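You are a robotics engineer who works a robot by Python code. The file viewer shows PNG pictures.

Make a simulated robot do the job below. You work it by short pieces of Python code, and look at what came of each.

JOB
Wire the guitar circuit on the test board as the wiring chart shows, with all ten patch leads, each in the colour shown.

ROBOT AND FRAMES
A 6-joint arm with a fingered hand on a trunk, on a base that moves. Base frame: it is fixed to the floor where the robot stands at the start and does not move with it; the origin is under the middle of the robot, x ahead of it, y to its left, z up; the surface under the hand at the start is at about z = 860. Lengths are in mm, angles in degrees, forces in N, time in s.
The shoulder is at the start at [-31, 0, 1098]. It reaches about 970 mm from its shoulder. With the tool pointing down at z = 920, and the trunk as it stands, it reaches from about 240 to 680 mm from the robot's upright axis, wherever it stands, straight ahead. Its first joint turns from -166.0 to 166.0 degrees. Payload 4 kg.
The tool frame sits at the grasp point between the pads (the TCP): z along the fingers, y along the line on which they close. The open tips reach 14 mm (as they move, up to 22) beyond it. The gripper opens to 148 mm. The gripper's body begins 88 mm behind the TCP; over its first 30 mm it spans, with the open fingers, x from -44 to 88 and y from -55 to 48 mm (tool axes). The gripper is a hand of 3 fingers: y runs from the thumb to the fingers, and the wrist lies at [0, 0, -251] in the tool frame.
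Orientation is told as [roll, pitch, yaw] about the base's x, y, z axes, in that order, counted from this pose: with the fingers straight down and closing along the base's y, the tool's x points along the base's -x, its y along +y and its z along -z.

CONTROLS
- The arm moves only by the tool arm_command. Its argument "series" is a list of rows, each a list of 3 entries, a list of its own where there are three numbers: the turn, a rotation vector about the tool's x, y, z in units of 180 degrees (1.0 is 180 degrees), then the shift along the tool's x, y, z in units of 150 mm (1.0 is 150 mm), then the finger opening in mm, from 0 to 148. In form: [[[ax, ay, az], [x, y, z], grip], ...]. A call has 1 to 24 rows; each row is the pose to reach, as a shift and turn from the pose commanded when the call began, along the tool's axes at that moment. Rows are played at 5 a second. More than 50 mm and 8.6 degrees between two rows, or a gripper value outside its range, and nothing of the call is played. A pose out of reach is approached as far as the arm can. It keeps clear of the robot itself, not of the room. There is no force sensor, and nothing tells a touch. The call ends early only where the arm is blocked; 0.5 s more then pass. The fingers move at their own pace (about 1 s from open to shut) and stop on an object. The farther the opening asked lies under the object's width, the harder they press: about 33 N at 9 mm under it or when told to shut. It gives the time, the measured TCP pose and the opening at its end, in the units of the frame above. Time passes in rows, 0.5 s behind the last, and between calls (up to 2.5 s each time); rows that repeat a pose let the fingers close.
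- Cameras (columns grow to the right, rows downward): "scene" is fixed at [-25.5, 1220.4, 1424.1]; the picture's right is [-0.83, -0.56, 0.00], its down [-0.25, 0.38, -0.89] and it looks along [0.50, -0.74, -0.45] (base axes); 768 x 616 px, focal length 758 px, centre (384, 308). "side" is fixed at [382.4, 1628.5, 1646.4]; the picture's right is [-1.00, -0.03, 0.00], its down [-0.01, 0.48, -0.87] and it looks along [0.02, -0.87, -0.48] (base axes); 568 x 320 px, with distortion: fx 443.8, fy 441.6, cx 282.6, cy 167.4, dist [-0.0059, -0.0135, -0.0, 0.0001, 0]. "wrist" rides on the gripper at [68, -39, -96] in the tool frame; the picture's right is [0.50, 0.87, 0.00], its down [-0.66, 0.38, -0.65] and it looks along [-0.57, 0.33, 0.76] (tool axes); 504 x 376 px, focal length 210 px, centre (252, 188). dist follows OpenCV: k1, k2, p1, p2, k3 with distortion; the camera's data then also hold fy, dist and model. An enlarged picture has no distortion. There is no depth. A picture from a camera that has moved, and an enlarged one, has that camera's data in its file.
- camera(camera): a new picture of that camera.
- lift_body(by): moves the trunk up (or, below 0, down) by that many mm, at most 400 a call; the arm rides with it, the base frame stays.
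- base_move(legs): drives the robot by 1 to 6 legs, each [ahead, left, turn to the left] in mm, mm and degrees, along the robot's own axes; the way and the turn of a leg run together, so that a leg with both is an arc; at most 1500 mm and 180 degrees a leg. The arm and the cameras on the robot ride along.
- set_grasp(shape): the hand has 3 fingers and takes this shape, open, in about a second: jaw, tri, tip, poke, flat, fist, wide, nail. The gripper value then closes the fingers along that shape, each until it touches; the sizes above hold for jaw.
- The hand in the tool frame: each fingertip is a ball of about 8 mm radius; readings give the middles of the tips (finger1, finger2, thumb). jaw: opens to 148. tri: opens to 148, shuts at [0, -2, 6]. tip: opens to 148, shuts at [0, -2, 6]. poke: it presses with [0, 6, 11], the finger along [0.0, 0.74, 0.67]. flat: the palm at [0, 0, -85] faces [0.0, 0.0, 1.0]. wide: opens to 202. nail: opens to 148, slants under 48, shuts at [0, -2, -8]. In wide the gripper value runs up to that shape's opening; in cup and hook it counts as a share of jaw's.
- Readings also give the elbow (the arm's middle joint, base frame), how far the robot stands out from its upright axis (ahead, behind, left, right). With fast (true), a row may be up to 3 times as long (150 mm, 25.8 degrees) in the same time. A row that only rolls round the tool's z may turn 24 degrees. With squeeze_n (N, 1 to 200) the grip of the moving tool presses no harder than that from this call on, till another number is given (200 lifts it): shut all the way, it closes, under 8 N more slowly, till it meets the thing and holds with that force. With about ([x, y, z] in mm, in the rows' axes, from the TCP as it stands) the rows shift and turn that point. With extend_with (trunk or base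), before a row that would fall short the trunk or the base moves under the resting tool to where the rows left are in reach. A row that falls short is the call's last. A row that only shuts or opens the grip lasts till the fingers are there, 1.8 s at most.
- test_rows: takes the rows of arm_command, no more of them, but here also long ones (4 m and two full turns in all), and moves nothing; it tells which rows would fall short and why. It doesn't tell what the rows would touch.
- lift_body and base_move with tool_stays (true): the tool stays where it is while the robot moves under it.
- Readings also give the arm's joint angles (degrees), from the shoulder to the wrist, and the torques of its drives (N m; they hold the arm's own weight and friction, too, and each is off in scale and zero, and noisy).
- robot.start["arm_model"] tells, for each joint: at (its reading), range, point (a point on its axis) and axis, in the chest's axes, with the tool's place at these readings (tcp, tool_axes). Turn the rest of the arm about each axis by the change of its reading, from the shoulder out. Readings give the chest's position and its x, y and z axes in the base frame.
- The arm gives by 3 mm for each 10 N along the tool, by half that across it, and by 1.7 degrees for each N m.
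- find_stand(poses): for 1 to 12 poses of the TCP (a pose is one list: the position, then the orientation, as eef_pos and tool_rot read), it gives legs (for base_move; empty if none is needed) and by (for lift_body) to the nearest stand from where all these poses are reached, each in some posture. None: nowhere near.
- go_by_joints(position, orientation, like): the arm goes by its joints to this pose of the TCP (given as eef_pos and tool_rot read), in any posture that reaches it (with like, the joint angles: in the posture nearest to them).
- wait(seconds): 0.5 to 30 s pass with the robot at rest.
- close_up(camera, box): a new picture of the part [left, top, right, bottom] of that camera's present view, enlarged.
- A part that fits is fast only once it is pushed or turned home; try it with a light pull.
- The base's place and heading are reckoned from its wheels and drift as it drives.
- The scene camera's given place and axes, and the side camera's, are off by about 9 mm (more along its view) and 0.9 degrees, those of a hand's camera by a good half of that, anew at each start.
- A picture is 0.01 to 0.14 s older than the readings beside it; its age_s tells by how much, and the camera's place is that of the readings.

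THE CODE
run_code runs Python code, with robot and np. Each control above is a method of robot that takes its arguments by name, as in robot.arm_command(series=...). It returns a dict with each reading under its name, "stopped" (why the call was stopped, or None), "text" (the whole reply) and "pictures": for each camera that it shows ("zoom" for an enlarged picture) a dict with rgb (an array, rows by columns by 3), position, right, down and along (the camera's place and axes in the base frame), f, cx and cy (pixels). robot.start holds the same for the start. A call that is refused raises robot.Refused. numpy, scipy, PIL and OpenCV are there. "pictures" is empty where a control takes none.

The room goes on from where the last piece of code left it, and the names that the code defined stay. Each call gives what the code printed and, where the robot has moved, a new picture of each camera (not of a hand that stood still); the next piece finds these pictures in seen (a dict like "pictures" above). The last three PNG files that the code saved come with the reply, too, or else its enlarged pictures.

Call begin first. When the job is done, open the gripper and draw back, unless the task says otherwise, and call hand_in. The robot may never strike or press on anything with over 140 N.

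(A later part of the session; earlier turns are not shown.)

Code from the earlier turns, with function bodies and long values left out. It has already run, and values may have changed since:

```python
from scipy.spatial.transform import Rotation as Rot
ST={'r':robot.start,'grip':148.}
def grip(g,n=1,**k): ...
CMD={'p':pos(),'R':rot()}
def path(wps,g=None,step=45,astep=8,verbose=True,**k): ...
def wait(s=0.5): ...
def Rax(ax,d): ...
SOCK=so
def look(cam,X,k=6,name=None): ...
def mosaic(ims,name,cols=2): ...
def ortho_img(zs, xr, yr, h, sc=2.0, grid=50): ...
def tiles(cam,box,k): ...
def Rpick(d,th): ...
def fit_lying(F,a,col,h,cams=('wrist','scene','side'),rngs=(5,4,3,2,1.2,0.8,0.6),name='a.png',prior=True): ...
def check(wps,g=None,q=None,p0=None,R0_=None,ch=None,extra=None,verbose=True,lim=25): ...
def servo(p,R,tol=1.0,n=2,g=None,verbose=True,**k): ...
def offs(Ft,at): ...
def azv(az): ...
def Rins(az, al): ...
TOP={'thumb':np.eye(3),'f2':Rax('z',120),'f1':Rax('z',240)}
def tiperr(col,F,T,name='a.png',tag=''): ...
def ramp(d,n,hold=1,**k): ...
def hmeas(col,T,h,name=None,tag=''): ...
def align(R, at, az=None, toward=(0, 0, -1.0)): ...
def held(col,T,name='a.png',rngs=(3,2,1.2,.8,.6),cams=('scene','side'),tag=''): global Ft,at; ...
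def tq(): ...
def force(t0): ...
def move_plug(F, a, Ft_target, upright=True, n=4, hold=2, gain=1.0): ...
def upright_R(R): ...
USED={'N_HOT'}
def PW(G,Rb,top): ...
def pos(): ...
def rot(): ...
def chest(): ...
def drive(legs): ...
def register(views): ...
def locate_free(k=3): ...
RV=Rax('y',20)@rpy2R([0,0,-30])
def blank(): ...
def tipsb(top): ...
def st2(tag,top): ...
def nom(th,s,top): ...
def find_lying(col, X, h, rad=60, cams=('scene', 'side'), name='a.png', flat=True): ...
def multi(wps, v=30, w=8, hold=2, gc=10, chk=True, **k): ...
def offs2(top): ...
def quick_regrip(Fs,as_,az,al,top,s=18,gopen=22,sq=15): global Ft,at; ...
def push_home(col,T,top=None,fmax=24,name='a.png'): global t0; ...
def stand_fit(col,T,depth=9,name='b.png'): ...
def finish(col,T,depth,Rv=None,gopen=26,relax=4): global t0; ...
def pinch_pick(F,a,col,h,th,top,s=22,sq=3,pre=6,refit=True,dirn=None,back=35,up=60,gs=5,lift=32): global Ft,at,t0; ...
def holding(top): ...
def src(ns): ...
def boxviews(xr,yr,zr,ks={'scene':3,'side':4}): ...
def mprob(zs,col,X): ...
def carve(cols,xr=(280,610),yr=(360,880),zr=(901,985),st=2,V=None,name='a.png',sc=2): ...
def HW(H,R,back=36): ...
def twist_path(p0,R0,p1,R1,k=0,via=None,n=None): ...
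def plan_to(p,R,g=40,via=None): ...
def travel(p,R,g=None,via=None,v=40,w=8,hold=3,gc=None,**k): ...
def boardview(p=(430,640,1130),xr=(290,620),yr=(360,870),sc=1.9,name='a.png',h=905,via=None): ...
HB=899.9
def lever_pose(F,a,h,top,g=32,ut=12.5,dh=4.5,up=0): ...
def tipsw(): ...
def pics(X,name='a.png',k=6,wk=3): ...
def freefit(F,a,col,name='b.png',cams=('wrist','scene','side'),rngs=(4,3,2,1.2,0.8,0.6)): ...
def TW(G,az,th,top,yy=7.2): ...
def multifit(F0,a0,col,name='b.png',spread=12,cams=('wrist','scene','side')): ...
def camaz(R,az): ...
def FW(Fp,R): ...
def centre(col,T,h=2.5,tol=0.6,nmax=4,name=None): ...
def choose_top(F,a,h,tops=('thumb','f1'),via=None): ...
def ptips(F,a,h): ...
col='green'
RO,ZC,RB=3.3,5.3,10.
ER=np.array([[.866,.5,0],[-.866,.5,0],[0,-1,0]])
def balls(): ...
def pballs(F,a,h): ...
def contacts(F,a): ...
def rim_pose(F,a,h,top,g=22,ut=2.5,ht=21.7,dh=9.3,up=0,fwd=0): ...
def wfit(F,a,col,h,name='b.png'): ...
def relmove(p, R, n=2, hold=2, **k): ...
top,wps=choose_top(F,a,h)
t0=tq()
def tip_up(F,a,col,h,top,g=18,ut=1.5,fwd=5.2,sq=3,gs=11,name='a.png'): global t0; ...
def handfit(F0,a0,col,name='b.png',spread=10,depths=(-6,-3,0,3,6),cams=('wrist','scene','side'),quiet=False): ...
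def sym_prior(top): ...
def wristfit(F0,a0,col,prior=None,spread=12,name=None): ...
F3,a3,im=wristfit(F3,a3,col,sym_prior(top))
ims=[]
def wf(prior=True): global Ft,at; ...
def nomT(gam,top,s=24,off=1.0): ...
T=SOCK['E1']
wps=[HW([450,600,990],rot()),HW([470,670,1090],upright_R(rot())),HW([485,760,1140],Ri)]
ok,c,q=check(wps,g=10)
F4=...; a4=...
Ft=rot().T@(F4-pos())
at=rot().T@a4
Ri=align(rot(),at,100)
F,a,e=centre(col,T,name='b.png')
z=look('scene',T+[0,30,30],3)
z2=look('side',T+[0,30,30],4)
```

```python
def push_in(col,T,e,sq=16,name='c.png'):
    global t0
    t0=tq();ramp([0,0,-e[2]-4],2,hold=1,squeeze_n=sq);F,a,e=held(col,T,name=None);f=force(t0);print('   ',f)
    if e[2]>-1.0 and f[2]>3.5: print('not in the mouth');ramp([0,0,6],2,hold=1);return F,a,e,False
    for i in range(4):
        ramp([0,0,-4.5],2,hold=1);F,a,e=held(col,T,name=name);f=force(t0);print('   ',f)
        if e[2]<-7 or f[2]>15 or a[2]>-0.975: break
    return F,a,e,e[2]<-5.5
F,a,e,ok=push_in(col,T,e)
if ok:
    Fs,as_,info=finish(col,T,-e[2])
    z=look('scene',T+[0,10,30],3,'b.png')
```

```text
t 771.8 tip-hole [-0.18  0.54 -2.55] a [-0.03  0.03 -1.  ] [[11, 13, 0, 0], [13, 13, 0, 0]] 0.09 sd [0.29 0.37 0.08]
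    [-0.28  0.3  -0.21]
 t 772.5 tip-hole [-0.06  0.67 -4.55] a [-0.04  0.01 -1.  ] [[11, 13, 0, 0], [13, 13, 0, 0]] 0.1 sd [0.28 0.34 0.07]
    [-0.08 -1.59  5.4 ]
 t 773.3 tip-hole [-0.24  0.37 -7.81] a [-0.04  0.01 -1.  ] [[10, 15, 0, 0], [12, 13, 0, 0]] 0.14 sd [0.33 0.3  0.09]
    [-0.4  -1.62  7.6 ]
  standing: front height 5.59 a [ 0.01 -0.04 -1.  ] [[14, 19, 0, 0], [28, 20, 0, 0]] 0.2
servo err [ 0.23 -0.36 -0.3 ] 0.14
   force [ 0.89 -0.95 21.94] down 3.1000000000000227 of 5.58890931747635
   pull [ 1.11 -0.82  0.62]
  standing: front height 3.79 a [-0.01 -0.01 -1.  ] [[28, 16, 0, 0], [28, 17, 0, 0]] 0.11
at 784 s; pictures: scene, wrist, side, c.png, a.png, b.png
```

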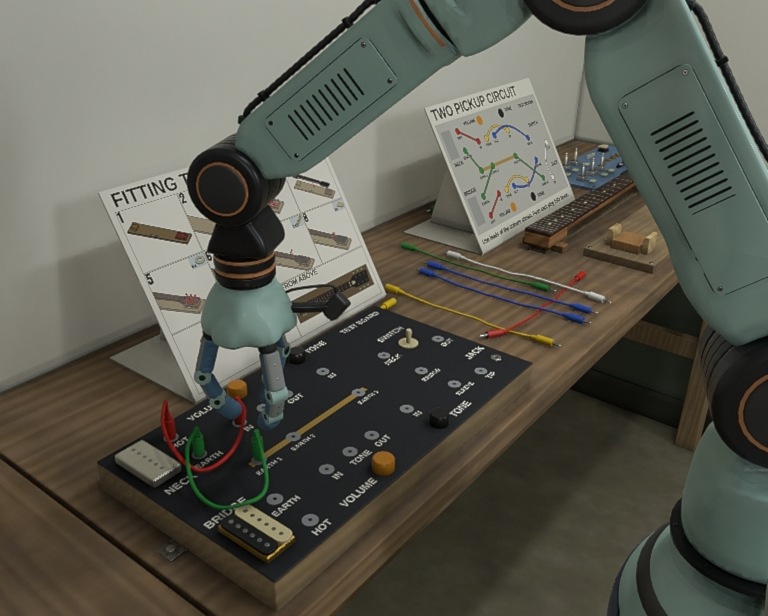

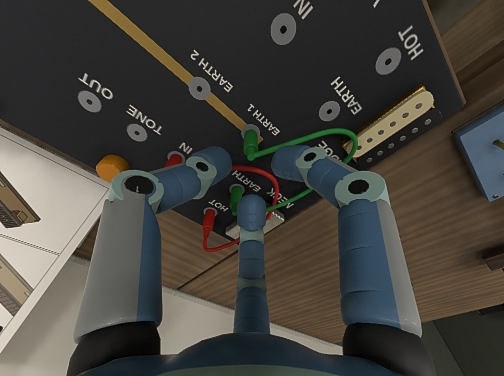

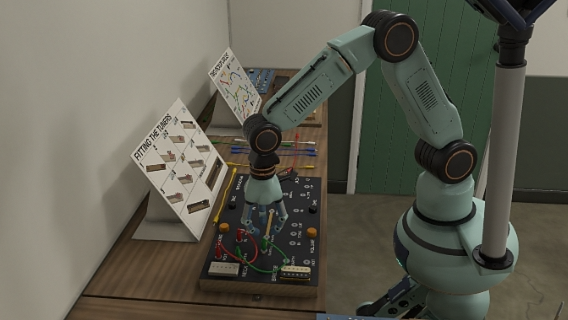

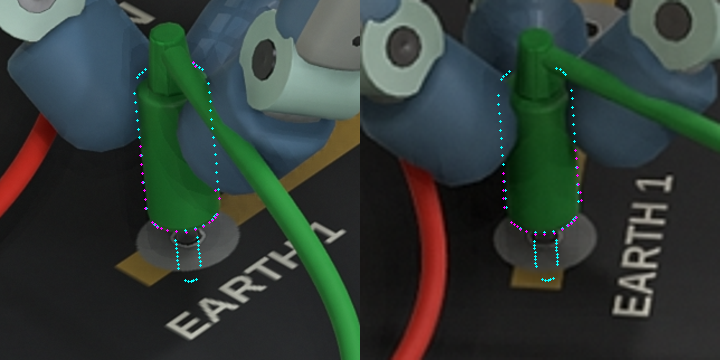

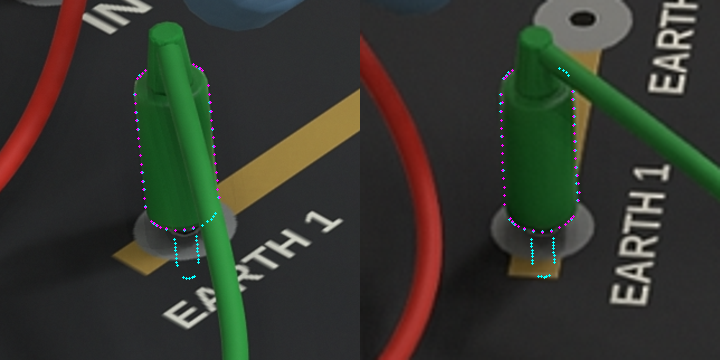

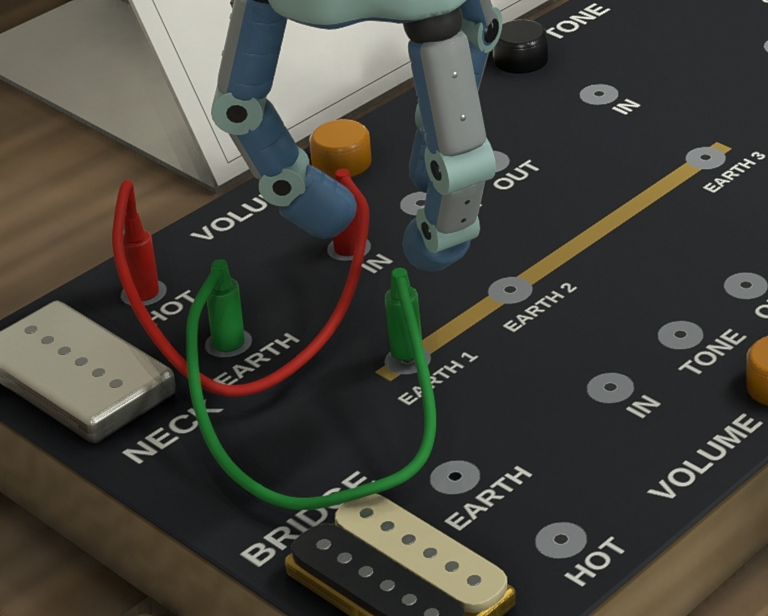

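```python
def seat(col,T,hgt,Rv=None,gopen=26,fmax=42,sq=32,lift=45):
    global t0
    Rv=upright_R(CMD['R']) if Rv is None else Rv
    pv=T+[0,0,max(0,hgt)+19+6]
    multi([(pv+(CMD['p']-pos())*[1,1,0],Rv)],w=7,v=12,gc=gopen,g=gopen,verbose=False);servo(pv,Rv,tol=1.2,verbose=False)
    grip(0,2,squeeze_n=sq);t0=tq();step=max(0,hgt-3.8)+7
    for i in range(7):
        ramp([0,0,-step],2 if i==0 else 1,hold=1);f=force(t0);Fs,as_,info=stand_fit(col,T,13.7-hgt,name='c.png');hgt=max(0,Fs[2]-T[2]);print('   force',f);step=2.8
        if (hgt<0.9 and f[2]>17) or f[2]>fmax: break
    up=pos()[2]-CMD['p'][2]
    ramp([0,0,up+3.5],3,hold=1);print('   pull',force(t0))
    grip(gopen+4,2);ramp([0,0,lift],3,hold=0)
    return stand_fit(col,T,13.7,name='a.png')
def finish(col,T,depth,Rv=None,gopen=26,relax=4,**k):
    ramp([0,0,relax],1,hold=0);grip(gopen,2)
    Fs,as_,info=stand_fit(col,T,depth,name=None)
    return seat(col,T,Fs[2]-T[2],Rv,gopen,**k)
Fs,as_,info=seat(col,T,3.8)
```

```text
standing: front height 4.01 a [-0.   -0.04 -1.  ] [[6, 9, 0, 0], [4, 17, 0, 0]] 0.17
   force [-1.31 -1.66 16.79]
  standing: front height 0.45 a [-0.02 -0.07 -1.  ] [[6, 9, 0, 0], [4, 17, 0, 0]] 0.19
   force [-0.83 -1.87 16.49]
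  standing: front height 0.65 a [ 0.05  0.   -1.  ] [[2, 8, 0, 0], [3, 10, 0, 0]] 0.33
   force [-0.66 -1.96 23.94]
   pull [ 0.26 -0.05 -3.37]
  standing: front height -0.16 a [-0.01 -0.   -1.  ] [[28, 16, 0, 0], [28, 17, 0, 0]] 0.11
at 794 s; pictures: scene, wrist, side, c.png, a.png
```

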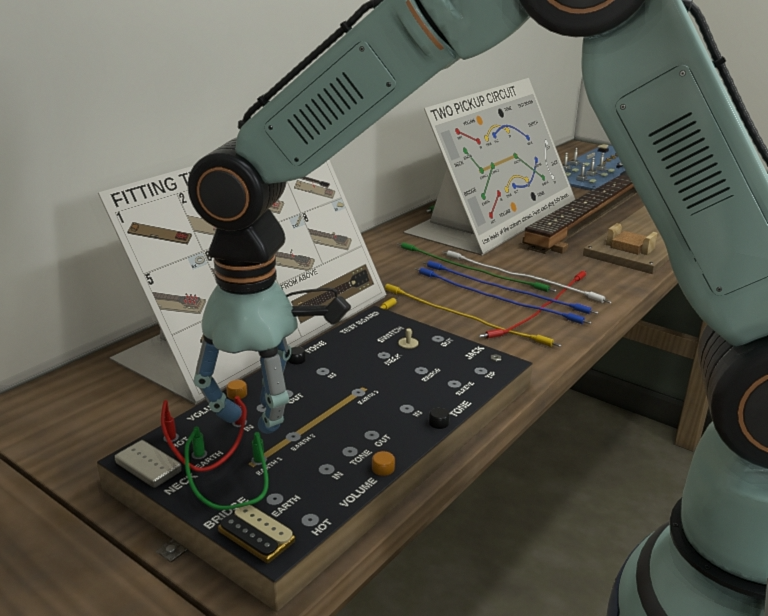

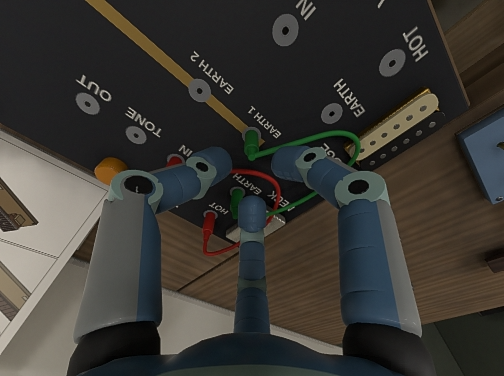

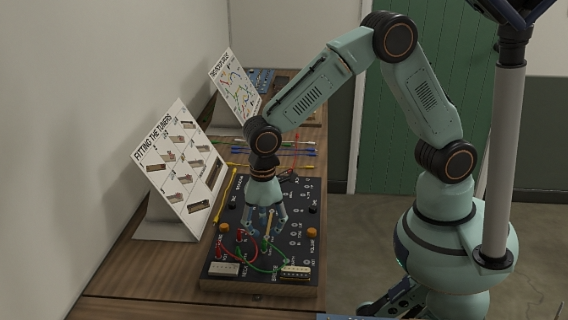

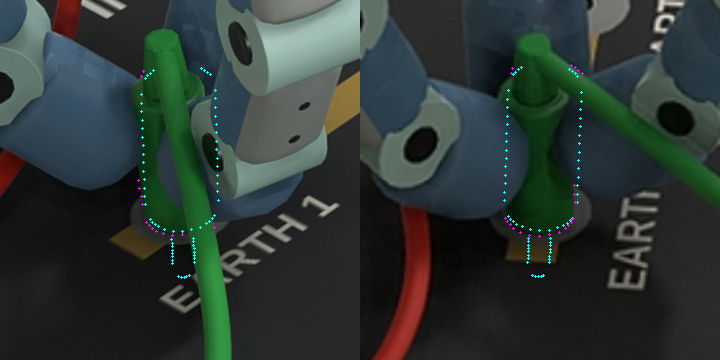

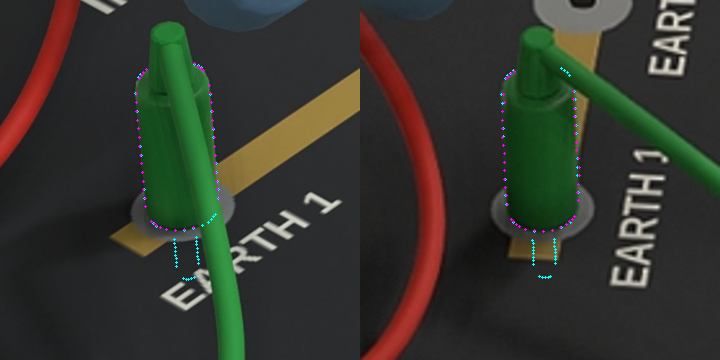

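```python
USED.add('E1')
ramp([0,0,80],2,hold=0)
travel([430,640,1110],RV,g=148,squeeze_n=200)
drive([[0,-195,0]])
register([([430,560,1090],RV),([420,500,1080],RV),([440,600,1070],RV)])
print(chest())
im=boardview((430,600,1110),name='a.png')
```

```text
base [19.6, 391.2, 1.2] None
  seen 13 dev [0.86 0.98 1.37] [-0.07  0.02 -0.05]
  seen 12 dev [ 0.26  1.7  -0.11] [-0.04  0.   -0.01]
  seen 14 dev [-0.76  1.29  0.44] [-0.1   0.05 -0.01]
GT [-1.83  0.44 -0.28] -0.20118674367752262
(array([ -39.54,  395.97, 1102.62]), array([[ 0.99, -0.02,  0.15],
       [ 0.02,  1.  ,  0.  ],
       [-0.15, -0.  ,  0.99]]))
at 806 s; pictures: scene, wrist, side, a.png
```

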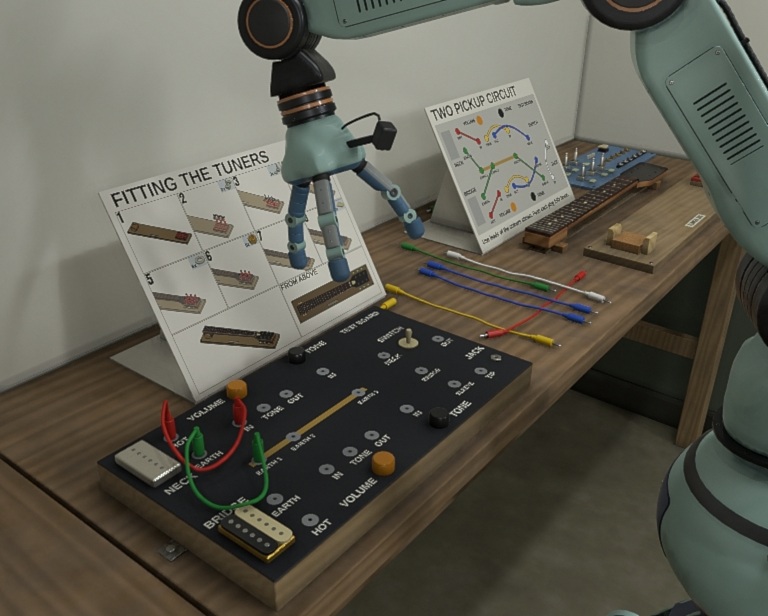

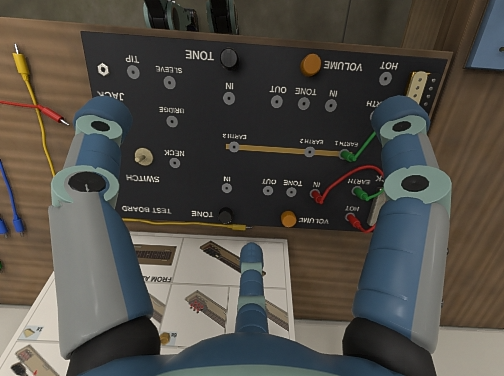

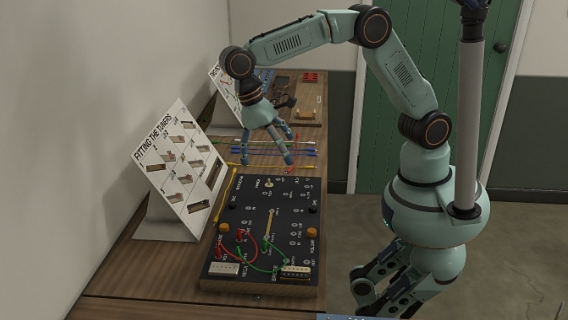

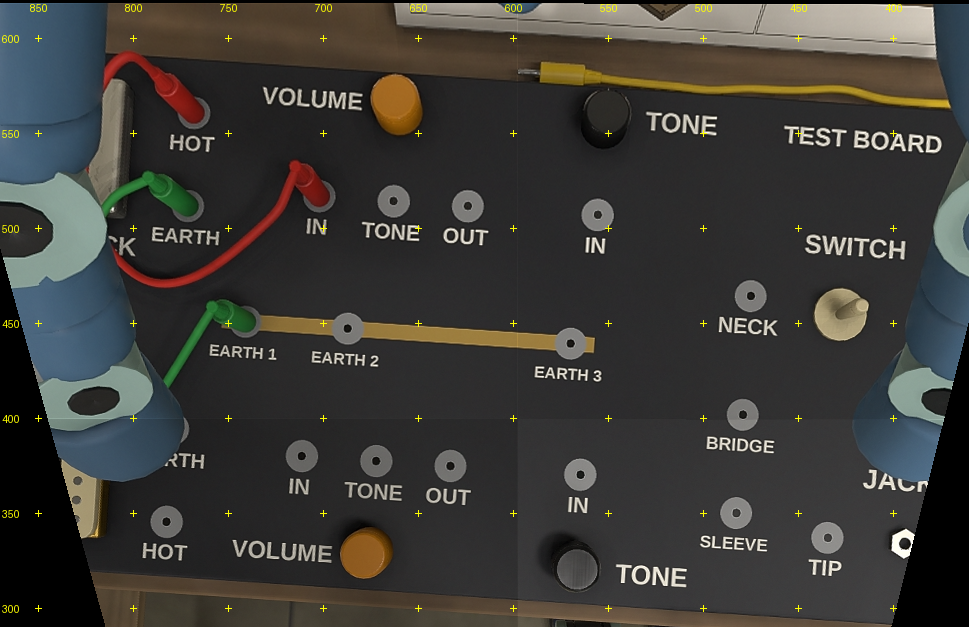

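```python
def tableview(p,xr,yr,h=866,sc=2.2,name='a.png',yaw=0):
    travel(p,Rax('z',yaw)@RV,g=148,squeeze_n=200)
    zs=tiles('wrist',[100,0,420,245],3);im=ortho_img(zs,xr,yr,h,sc)
    if name: im.save(name)
    return im
im=tableview((440,140,1100),(260,730),(-60,380))
```

```text
at 809 s; pictures: scene, wrist, side, a.png
```

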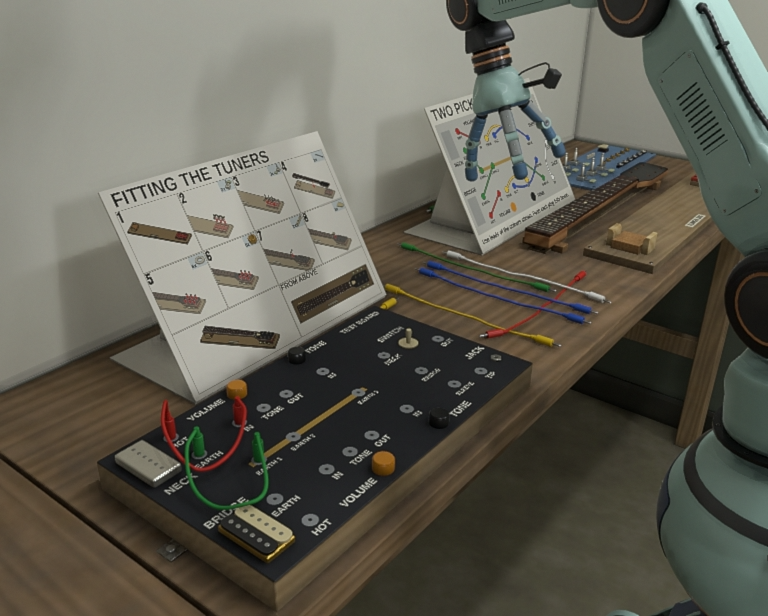

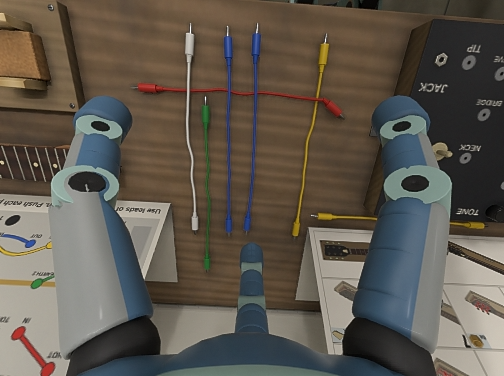

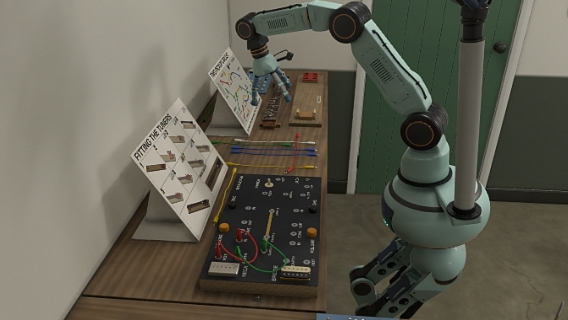

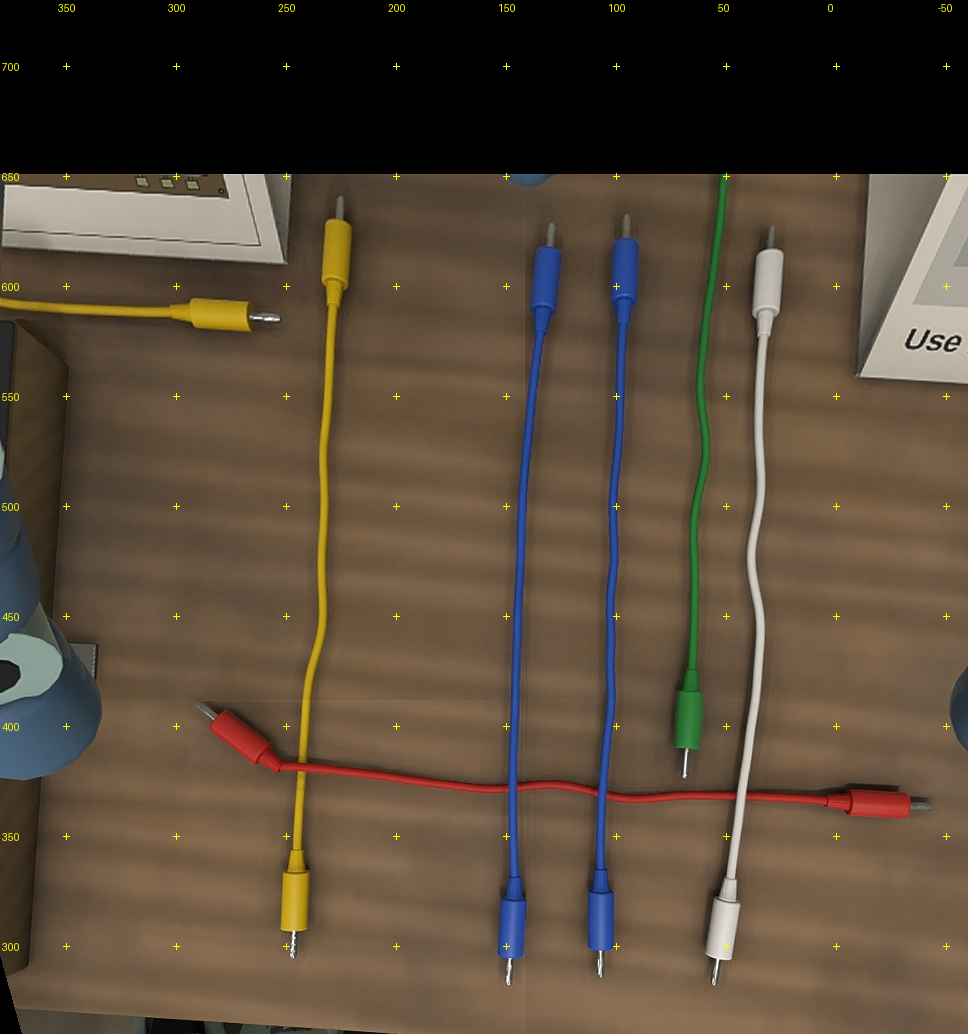

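```python
KNOBS={'kNV':(561,665),'kNT':(558,554),'kBV':(329,679),'kBT':(323,568)}
def obstacles(exclude=(),used=None):
    O={}
    for n in (USED if used is None else used):
        if n not in exclude: s=SOCK[n];O[n]=[(s[:2],6,26),(s[:2],3.5,38)]
    for n,k in KNOBS.items(): O[n]=[(np.array(k,float),13,18)]
    O['switch']=[(np.array([455,427.]),15,3),(np.array([455,427.]),7,32)]
    return O
def hand_pts(g):
    r=8+g/2;sp=[]
    for e in ER:
        ez=np.array([0,0,1.]);tip=e*(r+RO)+ez*ZC;dip=e*np.interp(r,[5,14,23,38,82],[19,27,34,44,75])+ez*-13.5;pip=e*np.interp(r,[5,14,23,38,82],[41,45,51,58,62])+ez*-41;base=e*36+ez*-86
        sp+=[np.r_[tip,10],np.r_[(tip+dip)/2,10.3],np.r_[dip,11]]+[np.r_[dip+(pip-dip)*t,9.5] for t in(.33,.66)]+[np.r_[pip,12.5]]+[np.r_[pip+(base-pip)*t,10.5] for t in(.25,.5,.75,1)]
    sp+=[[0,0,-120,45],[75,-43,-107,20]]
    return np.array(sp)
def obs_clear(p,R,g,O):
    hs=hand_pts(g);X=p+hs[:,:3]@R.T;out={}
    for n,cs in O.items():
        m=999
        for c,r,hh in cs:
            dr=np.linalg.norm(X[:,:2]-c,axis=1)-r;dz=X[:,2]-HB-hh
            m=min(m,(np.hypot(np.maximum(dr,0),np.maximum(dz,0))+np.minimum(np.maximum(dr,dz),0)-hs[:,3]).min())
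        out[n]=m
    return out
def ins_table(name,top,used=None,gam=33,azs=range(-60,200,15)):
    T_=SOCK[name];O=obstacles([name],used);Ft_,at_=nomT(gam,top,23);rows=[]
    for az in azs:
        R=Rins(az,gam)@TOP[top];R=align(R,at_,az);p=T_+[0,0,5]-R@Ft_;c1=obs_clear(p,R,24,O)
        Rv=upright_R(R);c2=obs_clear(T_+[0,0,25],Rv,28,O);k1=min(c1,key=c1.get);k2=min(c2,key=c2.get)
        rows.append('%d:%d(%s)/%d(%s)'%(az,c1[k1],k1,c2[k2],k2) if min(c1[k1],c2[k2])<8 else '%d:ok'%az)
    print(name,' '.join(rows))
u=set(USED)
for n in['B_EARTH','E2','NV_TONE','NT_IN','NV_OUT','SW_NECK','BV_TONE','BT_IN','BV_OUT','SW_BRIDGE','E3','SLEEVE','TIP','SW_OUT','BV_IN','B_HOT']:
    ins_table(n,'thumb',u,azs=range(-30,166,15));u.add(n)
col='green';h=860.
F,a,info=fit_lying([390,67,866],azv(178),col,866,name='b.png')
def BW(G,az,th,top,yy=9):
    Rb=Rpick(azv(az),th);return (G-Rb@[0,yy,ZC],Rb@TOP[top])
for tp in('thumb','f1'):
    p,R=rim_pose(F,a,h,tp,up=35);wps=plan_to(p,R,40,via=[p+[0,0,60]]);ok,c,q=check(wps,g=40,verbose=False)
    check([rim_pose(F,a,h,tp),BW(F-a*24+[0,0,6],178,38,tp),BW(F-a*24+[0,0,330],178,15,tp)],g=20,q=q,p0=p,R0_=R)
```

```text
B_EARTH -30:ok -15:ok 0:ok 15:ok 30:ok 45:ok 60:ok 75:ok 90:ok 105:ok 120:ok 135:-2(E1)/20(E1) 150:-10(E1)/18(E1) 165:7(E1)/23(E1)
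E2 -30:ok -15:ok 0:ok 15:ok 30:20(E1)/6(E1) 45:ok 60:ok 75:ok 90:ok 105:ok 120:ok 135:ok 150:19(E1)/6(E1) 165:ok
NV_TONE -30:-3(E2)/2(kNV) -15:-9(E2)/8(kNV) 0:2(NV_IN)/2(NV_IN) 15:4(NV_IN)/-4(NV_IN) 30:6(NV_IN)/-7(NV_IN) 45:10(kNV)/-1(kNV) 60:7(kNV)/-3(kNV) 75:6(kNV)/-2(kNV) 90:6(kNV)/2(kNV) 105:ok 120:12(kNV)/2(NV_IN) 135:8(NV_IN)/-4(NV_IN) 150:0(kNV)/-7(NV_IN) 165:-8(kNV)/-1(kNV)
NT_IN -30:18(kNT)/7(kNT) -15:ok 0:ok 15:ok 30:17(kNT)/6(kNT) 45:13(kNT)/1(kNT) 60:10(kNT)/0(kNT) 75:9(kNT)/2(kNT) 90:10(kNT)/7(kNT) 105:ok 120:ok 135:ok 150:0(kNT)/6(kNT) 165:-6(kNT)/1(kNT)
NV_OUT -30:6(NV_TONE)/12(kNV) -15:2(NV_TONE)/10(NV_TONE) 0:2(NV_TONE)/2(NV_TONE) 15:4(NV_TONE)/-4(NV_TONE) 30:6(NV_TONE)/-7(NV_TONE) 45:10(NV_TONE)/0(NV_TONE) 60:15(NT_IN)/6(NV_TONE) 75:-2(NT_IN)/13(NV_TONE) 90:-10(NT_IN)/12(kNV) 105:7(NT_IN)/10(NV_TONE) 120:5(kNT)/2(NV_TONE) 135:7(kNT)/-4(NV_TONE) 150:4(NV_TONE)/-7(NV_TONE) 165:2(NV_TONE)/0(NV_TONE)
SW_NECK -30:9(switch)/0(switch) -15:7(switch)/7(switch) 0:ok 15:ok 30:ok 45:6(switch)/8(switch) 60:-4(switch)/1(switch) 75:-12(switch)/-1(switch) 90:-6(switch)/0(switch) 105:4(switch)/7(switch) 120:ok 135:ok 150:ok 165:7(switch)/8(switch)
BV_TONE -30:-2(kBV)/4(kBV) -15:-6(kBV)/1(kBV) 0:-7(kBV)/0(kBV) 15:-4(kBV)/3(kBV) 30:5(kBV)/9(kBV) 45:ok 60:ok 75:ok 90:9(kBV)/4(kBV) 105:9(kBV)/1(kBV) 120:11(kBV)/0(kBV) 135:15(kBV)/3(kBV) 150:ok 165:ok
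BT_IN -30:-2(kBT)/4(kBT) -15:-7(kBT)/0(kBT) 0:-9(kBT)/0(kBT) 15:-5(kBT)/2(kBT) 30:3(kBT)/7(kBT) 45:ok 60:ok 75:ok 90:8(kBT)/4(kBT) 105:8(kBT)/0(kBT) 120:10(kBT)/0(kBT) 135:13(kBT)/2(kBT) 150:17(kBT)/7(kBT) 165:ok
BV_OUT -30:1(kBV)/15(kBV) -15:2(BV_TONE)/10(BV_TONE) 0:2(BV_TONE)/2(BV_TONE) 15:4(BV_TONE)/-4(BV_TONE) 30:6(BV_TONE)/-7(BV_TONE) 45:5(kBT)/0(BV_TONE) 60:5(kBT)/6(BV_TONE) 75:-2(BT_IN)/13(BV_TONE) 90:-10(BT_IN)/15(kBV) 105:7(BT_IN)/10(BV_TONE) 120:13(BV_TONE)/2(BV_TONE) 135:8(BV_TONE)/-4(BV_TONE) 150:4(BV_TONE)/-7(BV_TONE) 165:2(BV_TONE)/0(BV_TONE)
SW_BRIDGE -30:ok -15:ok 0:ok 15:ok 30:ok 45:ok 60:ok 75:ok 90:ok 105:ok 120:1(switch)/24(switch) 135:-8(switch)/21(switch) 150:-1(switch)/22(SW_NECK) 165:-1(SW_NECK)/15(SW_NECK)
E3 -30:ok -15:7(BT_IN)/24(BT_IN) 0:-10(BT_IN)/19(BT_IN) 15:-2(BT_IN)/21(BT_IN) 30:ok 45:ok 60:ok 75:ok 90:ok 105:ok 120:ok 135:ok 150:6(NT_IN)/24(NT_IN) 165:-11(NT_IN)/19(NT_IN)
SLEEVE -30:ok -15:ok 0:ok 15:ok 30:ok 45:20(SW_BRIDGE)/6(SW_BRIDGE) 60:17(SW_BRIDGE)/4(SW_BRIDGE) 75:ok 90:ok 105:ok 120:ok 135:ok 150:6(SW_BRIDGE)/12(SW_BRIDGE) 165:-5(SW_BRIDGE)/6(SW_BRIDGE)
TIP -30:ok -15:ok 0:14(SLEEVE)/5(SLEEVE) 15:16(SLEEVE)/3(SLEEVE) 30:19(SLEEVE)/6(SLEEVE) 45:ok 60:ok 75:ok 90:ok 105:ok 120:19(SLEEVE)/5(SLEEVE) 135:15(SLEEVE)/3(SLEEVE) 150:14(SLEEVE)/6(SLEEVE) 165:ok
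SW_OUT -30:7(switch)/5(switch) -15:8(switch)/0(switch) 0:11(switch)/-1(switch) 15:15(switch)/2(switch) 30:ok 45:ok 60:ok 75:ok 90:17(switch)/5(switch) 105:12(switch)/0(switch) 120:9(switch)/-1(switch) 135:7(switch)/2(switch) 150:7(switch)/10(switch) 165:ok
BV_IN -30:5(BV_TONE)/-7(BV_TONE) -15:2(BV_TONE)/0(BV_TONE) 0:2(BV_TONE)/6(BV_TONE) 15:2(kBV)/14(BV_TONE) 30:-2(kBV)/12(kBV) 45:0(kBV)/10(BV_TONE) 60:1(BV_TONE)/2(BV_TONE) 75:-8(BV_TONE)/-4(BV_TONE) 90:-13(BV_TONE)/-7(BV_TONE) 105:-3(BV_TONE)/0(BV_TONE) 120:5(BV_TONE)/6(BV_TONE) 135:ok 150:-3(E2)/12(kBV) 165:-9(E2)/10(BV_TONE)
B_HOT -30:ok -15:ok 0:ok 15:ok 30:ok 45:17(B_EARTH)/3(B_EARTH) 60:14(B_EARTH)/2(B_EARTH) 75:12(B_EARTH)/6(B_EARTH) 90:ok 105:0(BV_IN)/21(B_EARTH) 120:-5(BV_IN)/25(B_EARTH) 135:ok 150:5(B_EARTH)/10(B_EARTH) 165:-5(B_EARTH)/3(B_EARTH)
fit F [388.83  68.15 865.94] a [-1.    0.07  0.  ] [[28, 2, 0, 0], [28, 16, 0, 0], [28, 15, 0, 0]] 0.14
0 q [ 36.  41.  82.  -4.  63. -30.]  {'table': 3}
1 q [ 32.  56.  59. -13.  91. -26.]  {'table': 1}
2 q [ 40.  27.  53.  -3. 106. -37.]  {}
0 q [  36.   41.   82.   -4.   63. -150.]  {'table': 3}
1 q [  32.   56.   59.  -13.   91. -146.]  {'table': 1}
2 q [  40.   27.   53.   -3.  106. -157.]  {}
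at 809 s; pictures: b.png
```

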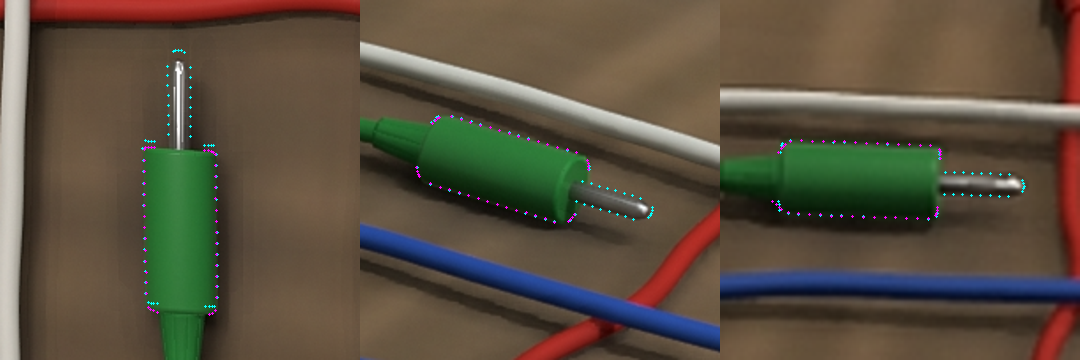

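```python
def radii(): return (np.array(ST['r']['fingertips'])*ER).sum(1).round(1)
def lowtwo(top): return np.delete(balls(),{'f1':0,'f2':1,'thumb':2}[top],0)
def approach(F,a,col,h,tops=('thumb','f1'),via=None):
    global top
    top,wps=choose_top(F,a,h,tops,via)
    multi(wps,g=40,v=40,hold=2,chk=False,verbose=False,squeeze_n=200)
    return wfit(F,a,col,h,None)
def close_up_grasp(F,a,top,th=38):
    global Ft,at
    G=lowtwo(top).mean(0);az=np.degrees(np.arctan2(a[1],a[0]));d=azv(az)
    p,R=BW(G+[0,0,0.5]+d*1.5,az,th,top);multi([(p+(CMD['p']-pos())*[1,1,0]*0,R)],w=8,hold=1,chk=False,verbose=False);i1=pics(F-a*10,None);print('tilted',radii(),force(t0))
    grip(7,2,squeeze_n=6);print('g7',radii())
    ramp([0,0,12],2,hold=2,squeeze_n=14);print('lifted',radii())
    grip(4,2,squeeze_n=14);print('g4',radii())
    Ft,at=nomT(35,top,23);i2=pics(pos()+rot()@(Ft-10*at),None);mosaic(i1+i2,'b.png',3)
def scoop(F,a,col,h,tops=('thumb','f1'),via=None,go_=True,**k):
    if go_: F,a=approach(F,a,col,h,tops,via)
    F,a,F2,a2=tip_up(F,a,col,h,top,**k)
    if F2 is None: print('did not tip');return F,a,False
    close_up_grasp(F,a,top);return F,a,True
F,a,ok=scoop(F,a,col,h)
```

```text
top thumb [ 36.  41.  82.  -4.  63. -30.]
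fit F [387.93  68.14 866.01] a [-1.    0.06 -0.  ] [[28, 16, 0, 0]] 0.13
fit F [389.15  66.91 866.  ] a [-1.    0.05 -0.  ] [[10, 4, 0, 0]] 0.04
[-0.74  0.23  7.36] [[-26.1, -18.3, 11.4], [-26.7, 16.9, 11.8], [2.4, -0.2, 18.4]]
[ 0.01 -0.03  7.98] [[-21.4, -17.8, 10.2], [-22.1, 17.4, 10.6], [5.9, -0.2, 18.9]]
F [387.4  67.2 864.8] slope 18.2 az 177.1 [[20, 9, 0, 0], [17, 8, 0, 0], [15, 4, 0, 0]] 0.17
  s [22.6 23.  -0.7] dist [18.6 16.7 15.1] gaps [ 91. 169. 100.] angle to tool 57 r [16.6 16.8 16. ]
[-0.84 -0.01  7.51] [[-21.3, -15.5, 11.8], [-21.7, 15.5, 10.4], [6.1, -0.2, 18.8]]
F [387.4  67.3 864.8] slope 18.4 az 176.9 [[17, 4, 0, 0], [16, 8, 0, 0], [13, 4, 0, 0]] 0.17
  s [23.  22.6 -0.9] dist [16.1 15.  15.1] gaps [ 87. 173. 100.] angle to tool 57 r [14.5 15.1 16. ]
tilted [14.5 14.8 14.1] [-0.94 -0.11 -4.54]
g7 [13.5 13.9 11.9]
lifted [11.7 12.5  9.2]
g4 [12.6 12.5  9.2]
at 820 s; pictures: scene, wrist, side, c.png, a.png, b.png
```

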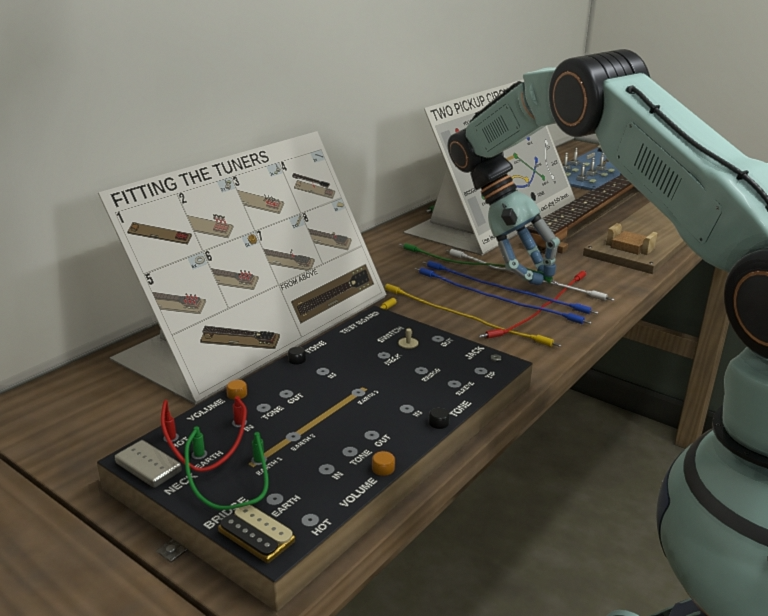

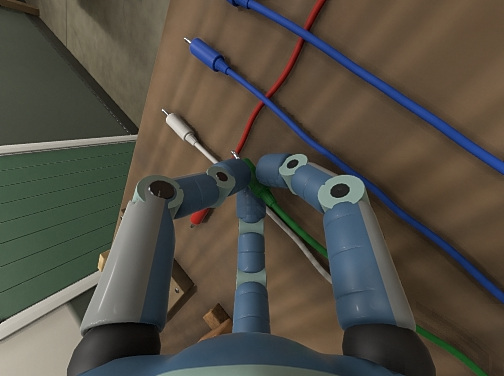

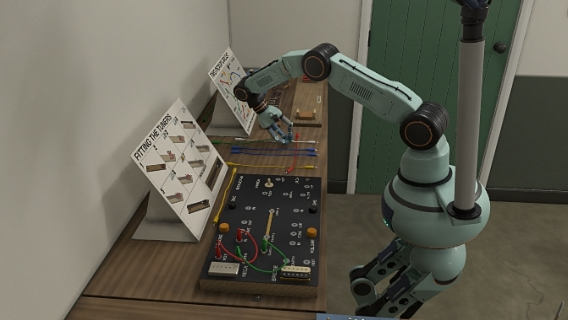

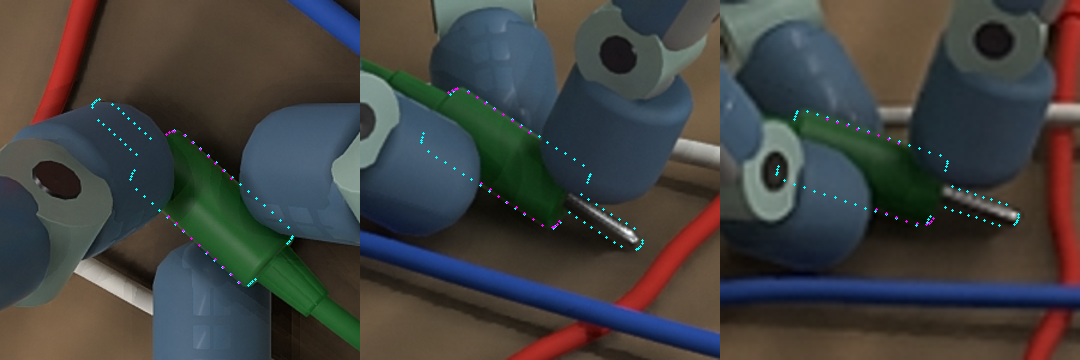

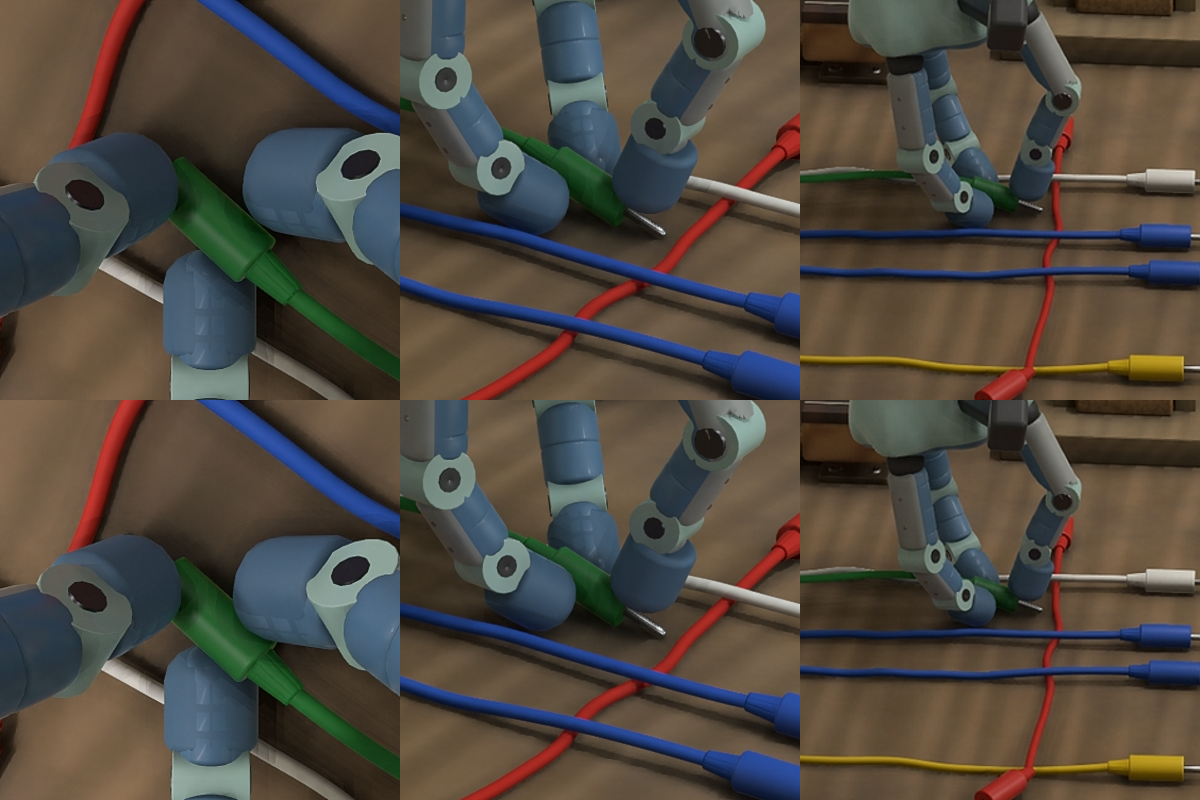

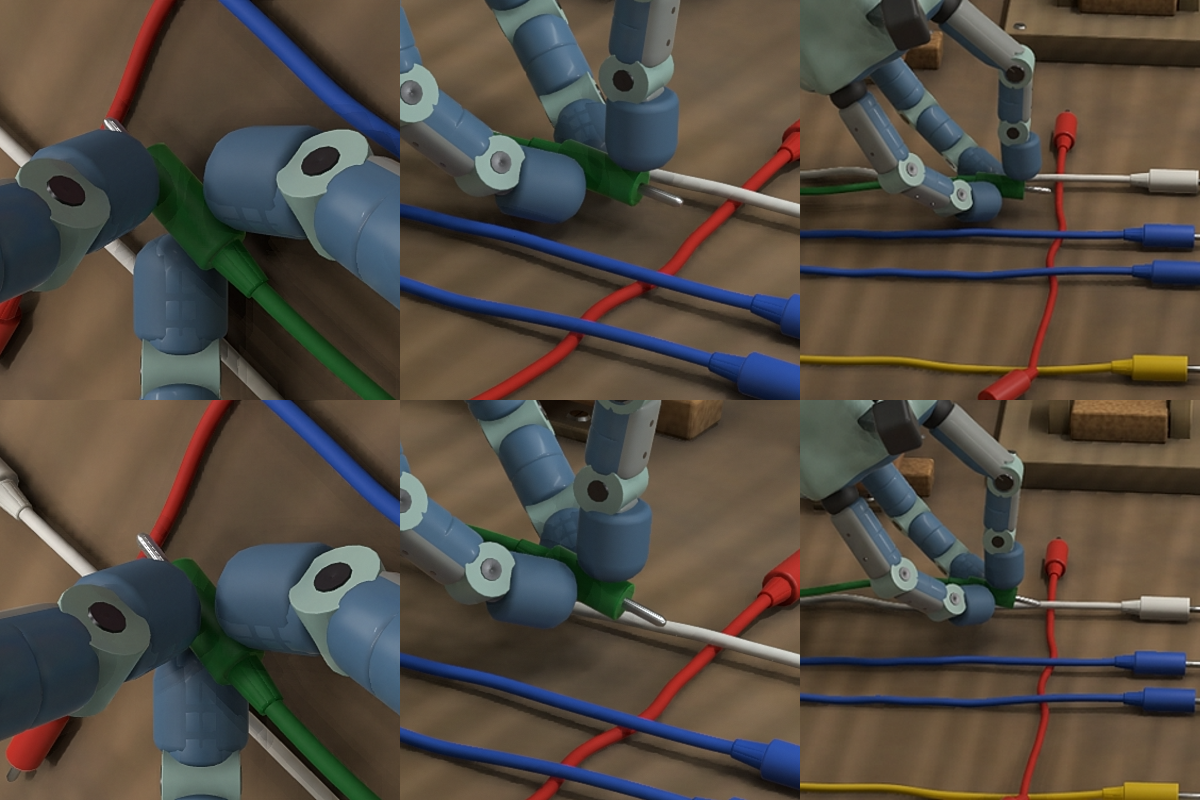

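```python
def refit(col,name='c.png',depths=(-2,0,2)):
    global Ft,at
    F_,a_,info=handfit(pos()+rot()@Ft,rot()@at,col,name=name,depths=depths,spread=8);s,g=contacts(F_,a_)
    if np.sum(info['n'])>=25 and np.linalg.norm(rot().T@(F_-pos())-Ft)<9: Ft=rot().T@(F_-pos());at=rot().T@a_
    else: print('fit not used')
def glide(wps,v=30,w=8,box=5,hold=1,gc=10,chk=True,back=36,**k):
    # run through the poses, averaged over one swing period so that a hanging lead does not swing
    if chk:
        ok,c,q=check(wps,g=gc,verbose=False)
        if not ok or min(vv for kk,vv in c.items() if kk not in('table','board'))<2 or min(c['table'],c['board'])<-8: check(wps,g=gc);raise RuntimeError('check failed')
    Hl=Ft-back*at;P_=[(CMD['p'].copy(),CMD['R'].copy())]+list(wps);Hs=[p+R@Hl for p,R in P_]
    L=[max(np.linalg.norm(Hs[i+1]-Hs[i])/v,np.degrees(np.linalg.norm(Rot.from_matrix(P_[i][1].T@P_[i+1][1]).as_rotvec()))/w,1e-3) for i in range(len(wps))];cum=np.r_[0,np.cumsum(L)]
    n=int(np.ceil(cum[-1]));u=np.r_[np.zeros(box),np.linspace(0,cum[-1],n+1)[1:],np.full(box,cum[-1])]
    ker=np.convolve(np.ones(box)/box,[.5,.5]);H=np.stack([np.convolve(np.interp(u,cum,np.array(Hs)[:,i]),ker,'valid') for i in range(3)],1);us=np.convolve(u,ker,'valid');out=[]
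    for x,Hh in zip(us,H):
        i=min(max(np.searchsorted(cum,x-1e-9)-1,0),len(L)-1);t=min(1,(x-cum[i])/L[i]);R=P_[i][1]@Rot.from_rotvec(Rot.from_matrix(P_[i][1].T@P_[i+1][1]).as_rotvec()*t).as_matrix()
        out.append((Hh-R@Hl,R))
    return path(out+[out[-1]]*hold,step=49,astep=8.5,verbose=False,**k)
def turn_wps(H0,R0,H1,R1):
    # from R0 to R1 with the roll that keeps joint 6 in range
    return [[HW(p,R) for p,R in twist_path(np.array(H0,float),R0,np.array(H1,float),R1,k)[0]] for k in(0,1,-1) if abs(twist_path(np.array(H0,float),R0,np.array(H1,float),R1,k)[1])<340]
refit(col)
T=SOCK['B_EARTH'];Ri=align(rot(),at,100);Rv0=upright_R(rot())
u=np.array([0.05,-1,0]);u/=np.linalg.norm(u);Q=T+u*300
lift=[HW([430,75,960],rot()),HW([470,90,1090],Rv0),HW([480,110,1165],Rv0)]
for tw in turn_wps([480,120,1230],Rv0,Q+[0,0,335],Ri):
    wps=lift+[HW([480,120,1230],Rv0)]+tw;ok,c,q=check(wps,g=10)
    if ok: break
if ok:
    glide(lift,v=22,hold=0,squeeze_n=12);print(radii());look('scene',np.array([490,110,1010.]),2.5,'b.png')
    glide(wps[3:],v=30,hold=1);print(radii());look('scene',Q+[0,0,170],1.8,'a.png')
```

```text
F [385.8  67.4 882.9] slope 13.6 az 179.0 [[10, 6, 0, 0], [12, 12, 0, 0], [9, 11, 0, 0]] 0.1
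  s [21.8 20.7 10. ] dist [13.8 14.4 14.2] gaps [100. 159. 100.] angle to tool 39 r [12.6 12.5  9.2]
0 q [ 32.  49.  58. -12.  99. -26.]  {}
1 q [ 37.  22.  79.   6.  72. -34.]  {}
2 q [ 36.  20.  70.   5.  83. -31.]  {}
3 q [ 35.  20.  59.   5.  94. -29.]  {}
4 q [ 30.  12.  71.  15.  97. -57.]  {}
5 q [ 22.   6.  82.  25.  96. -84.]  {}
6 q [  12.    2.   92.   37.   92. -110.]  {}
[12.6 12.5 10.4]
[12.4 13.4 11.3]
at 829 s; pictures: scene, wrist, side, c.png, b.png, a.png
```

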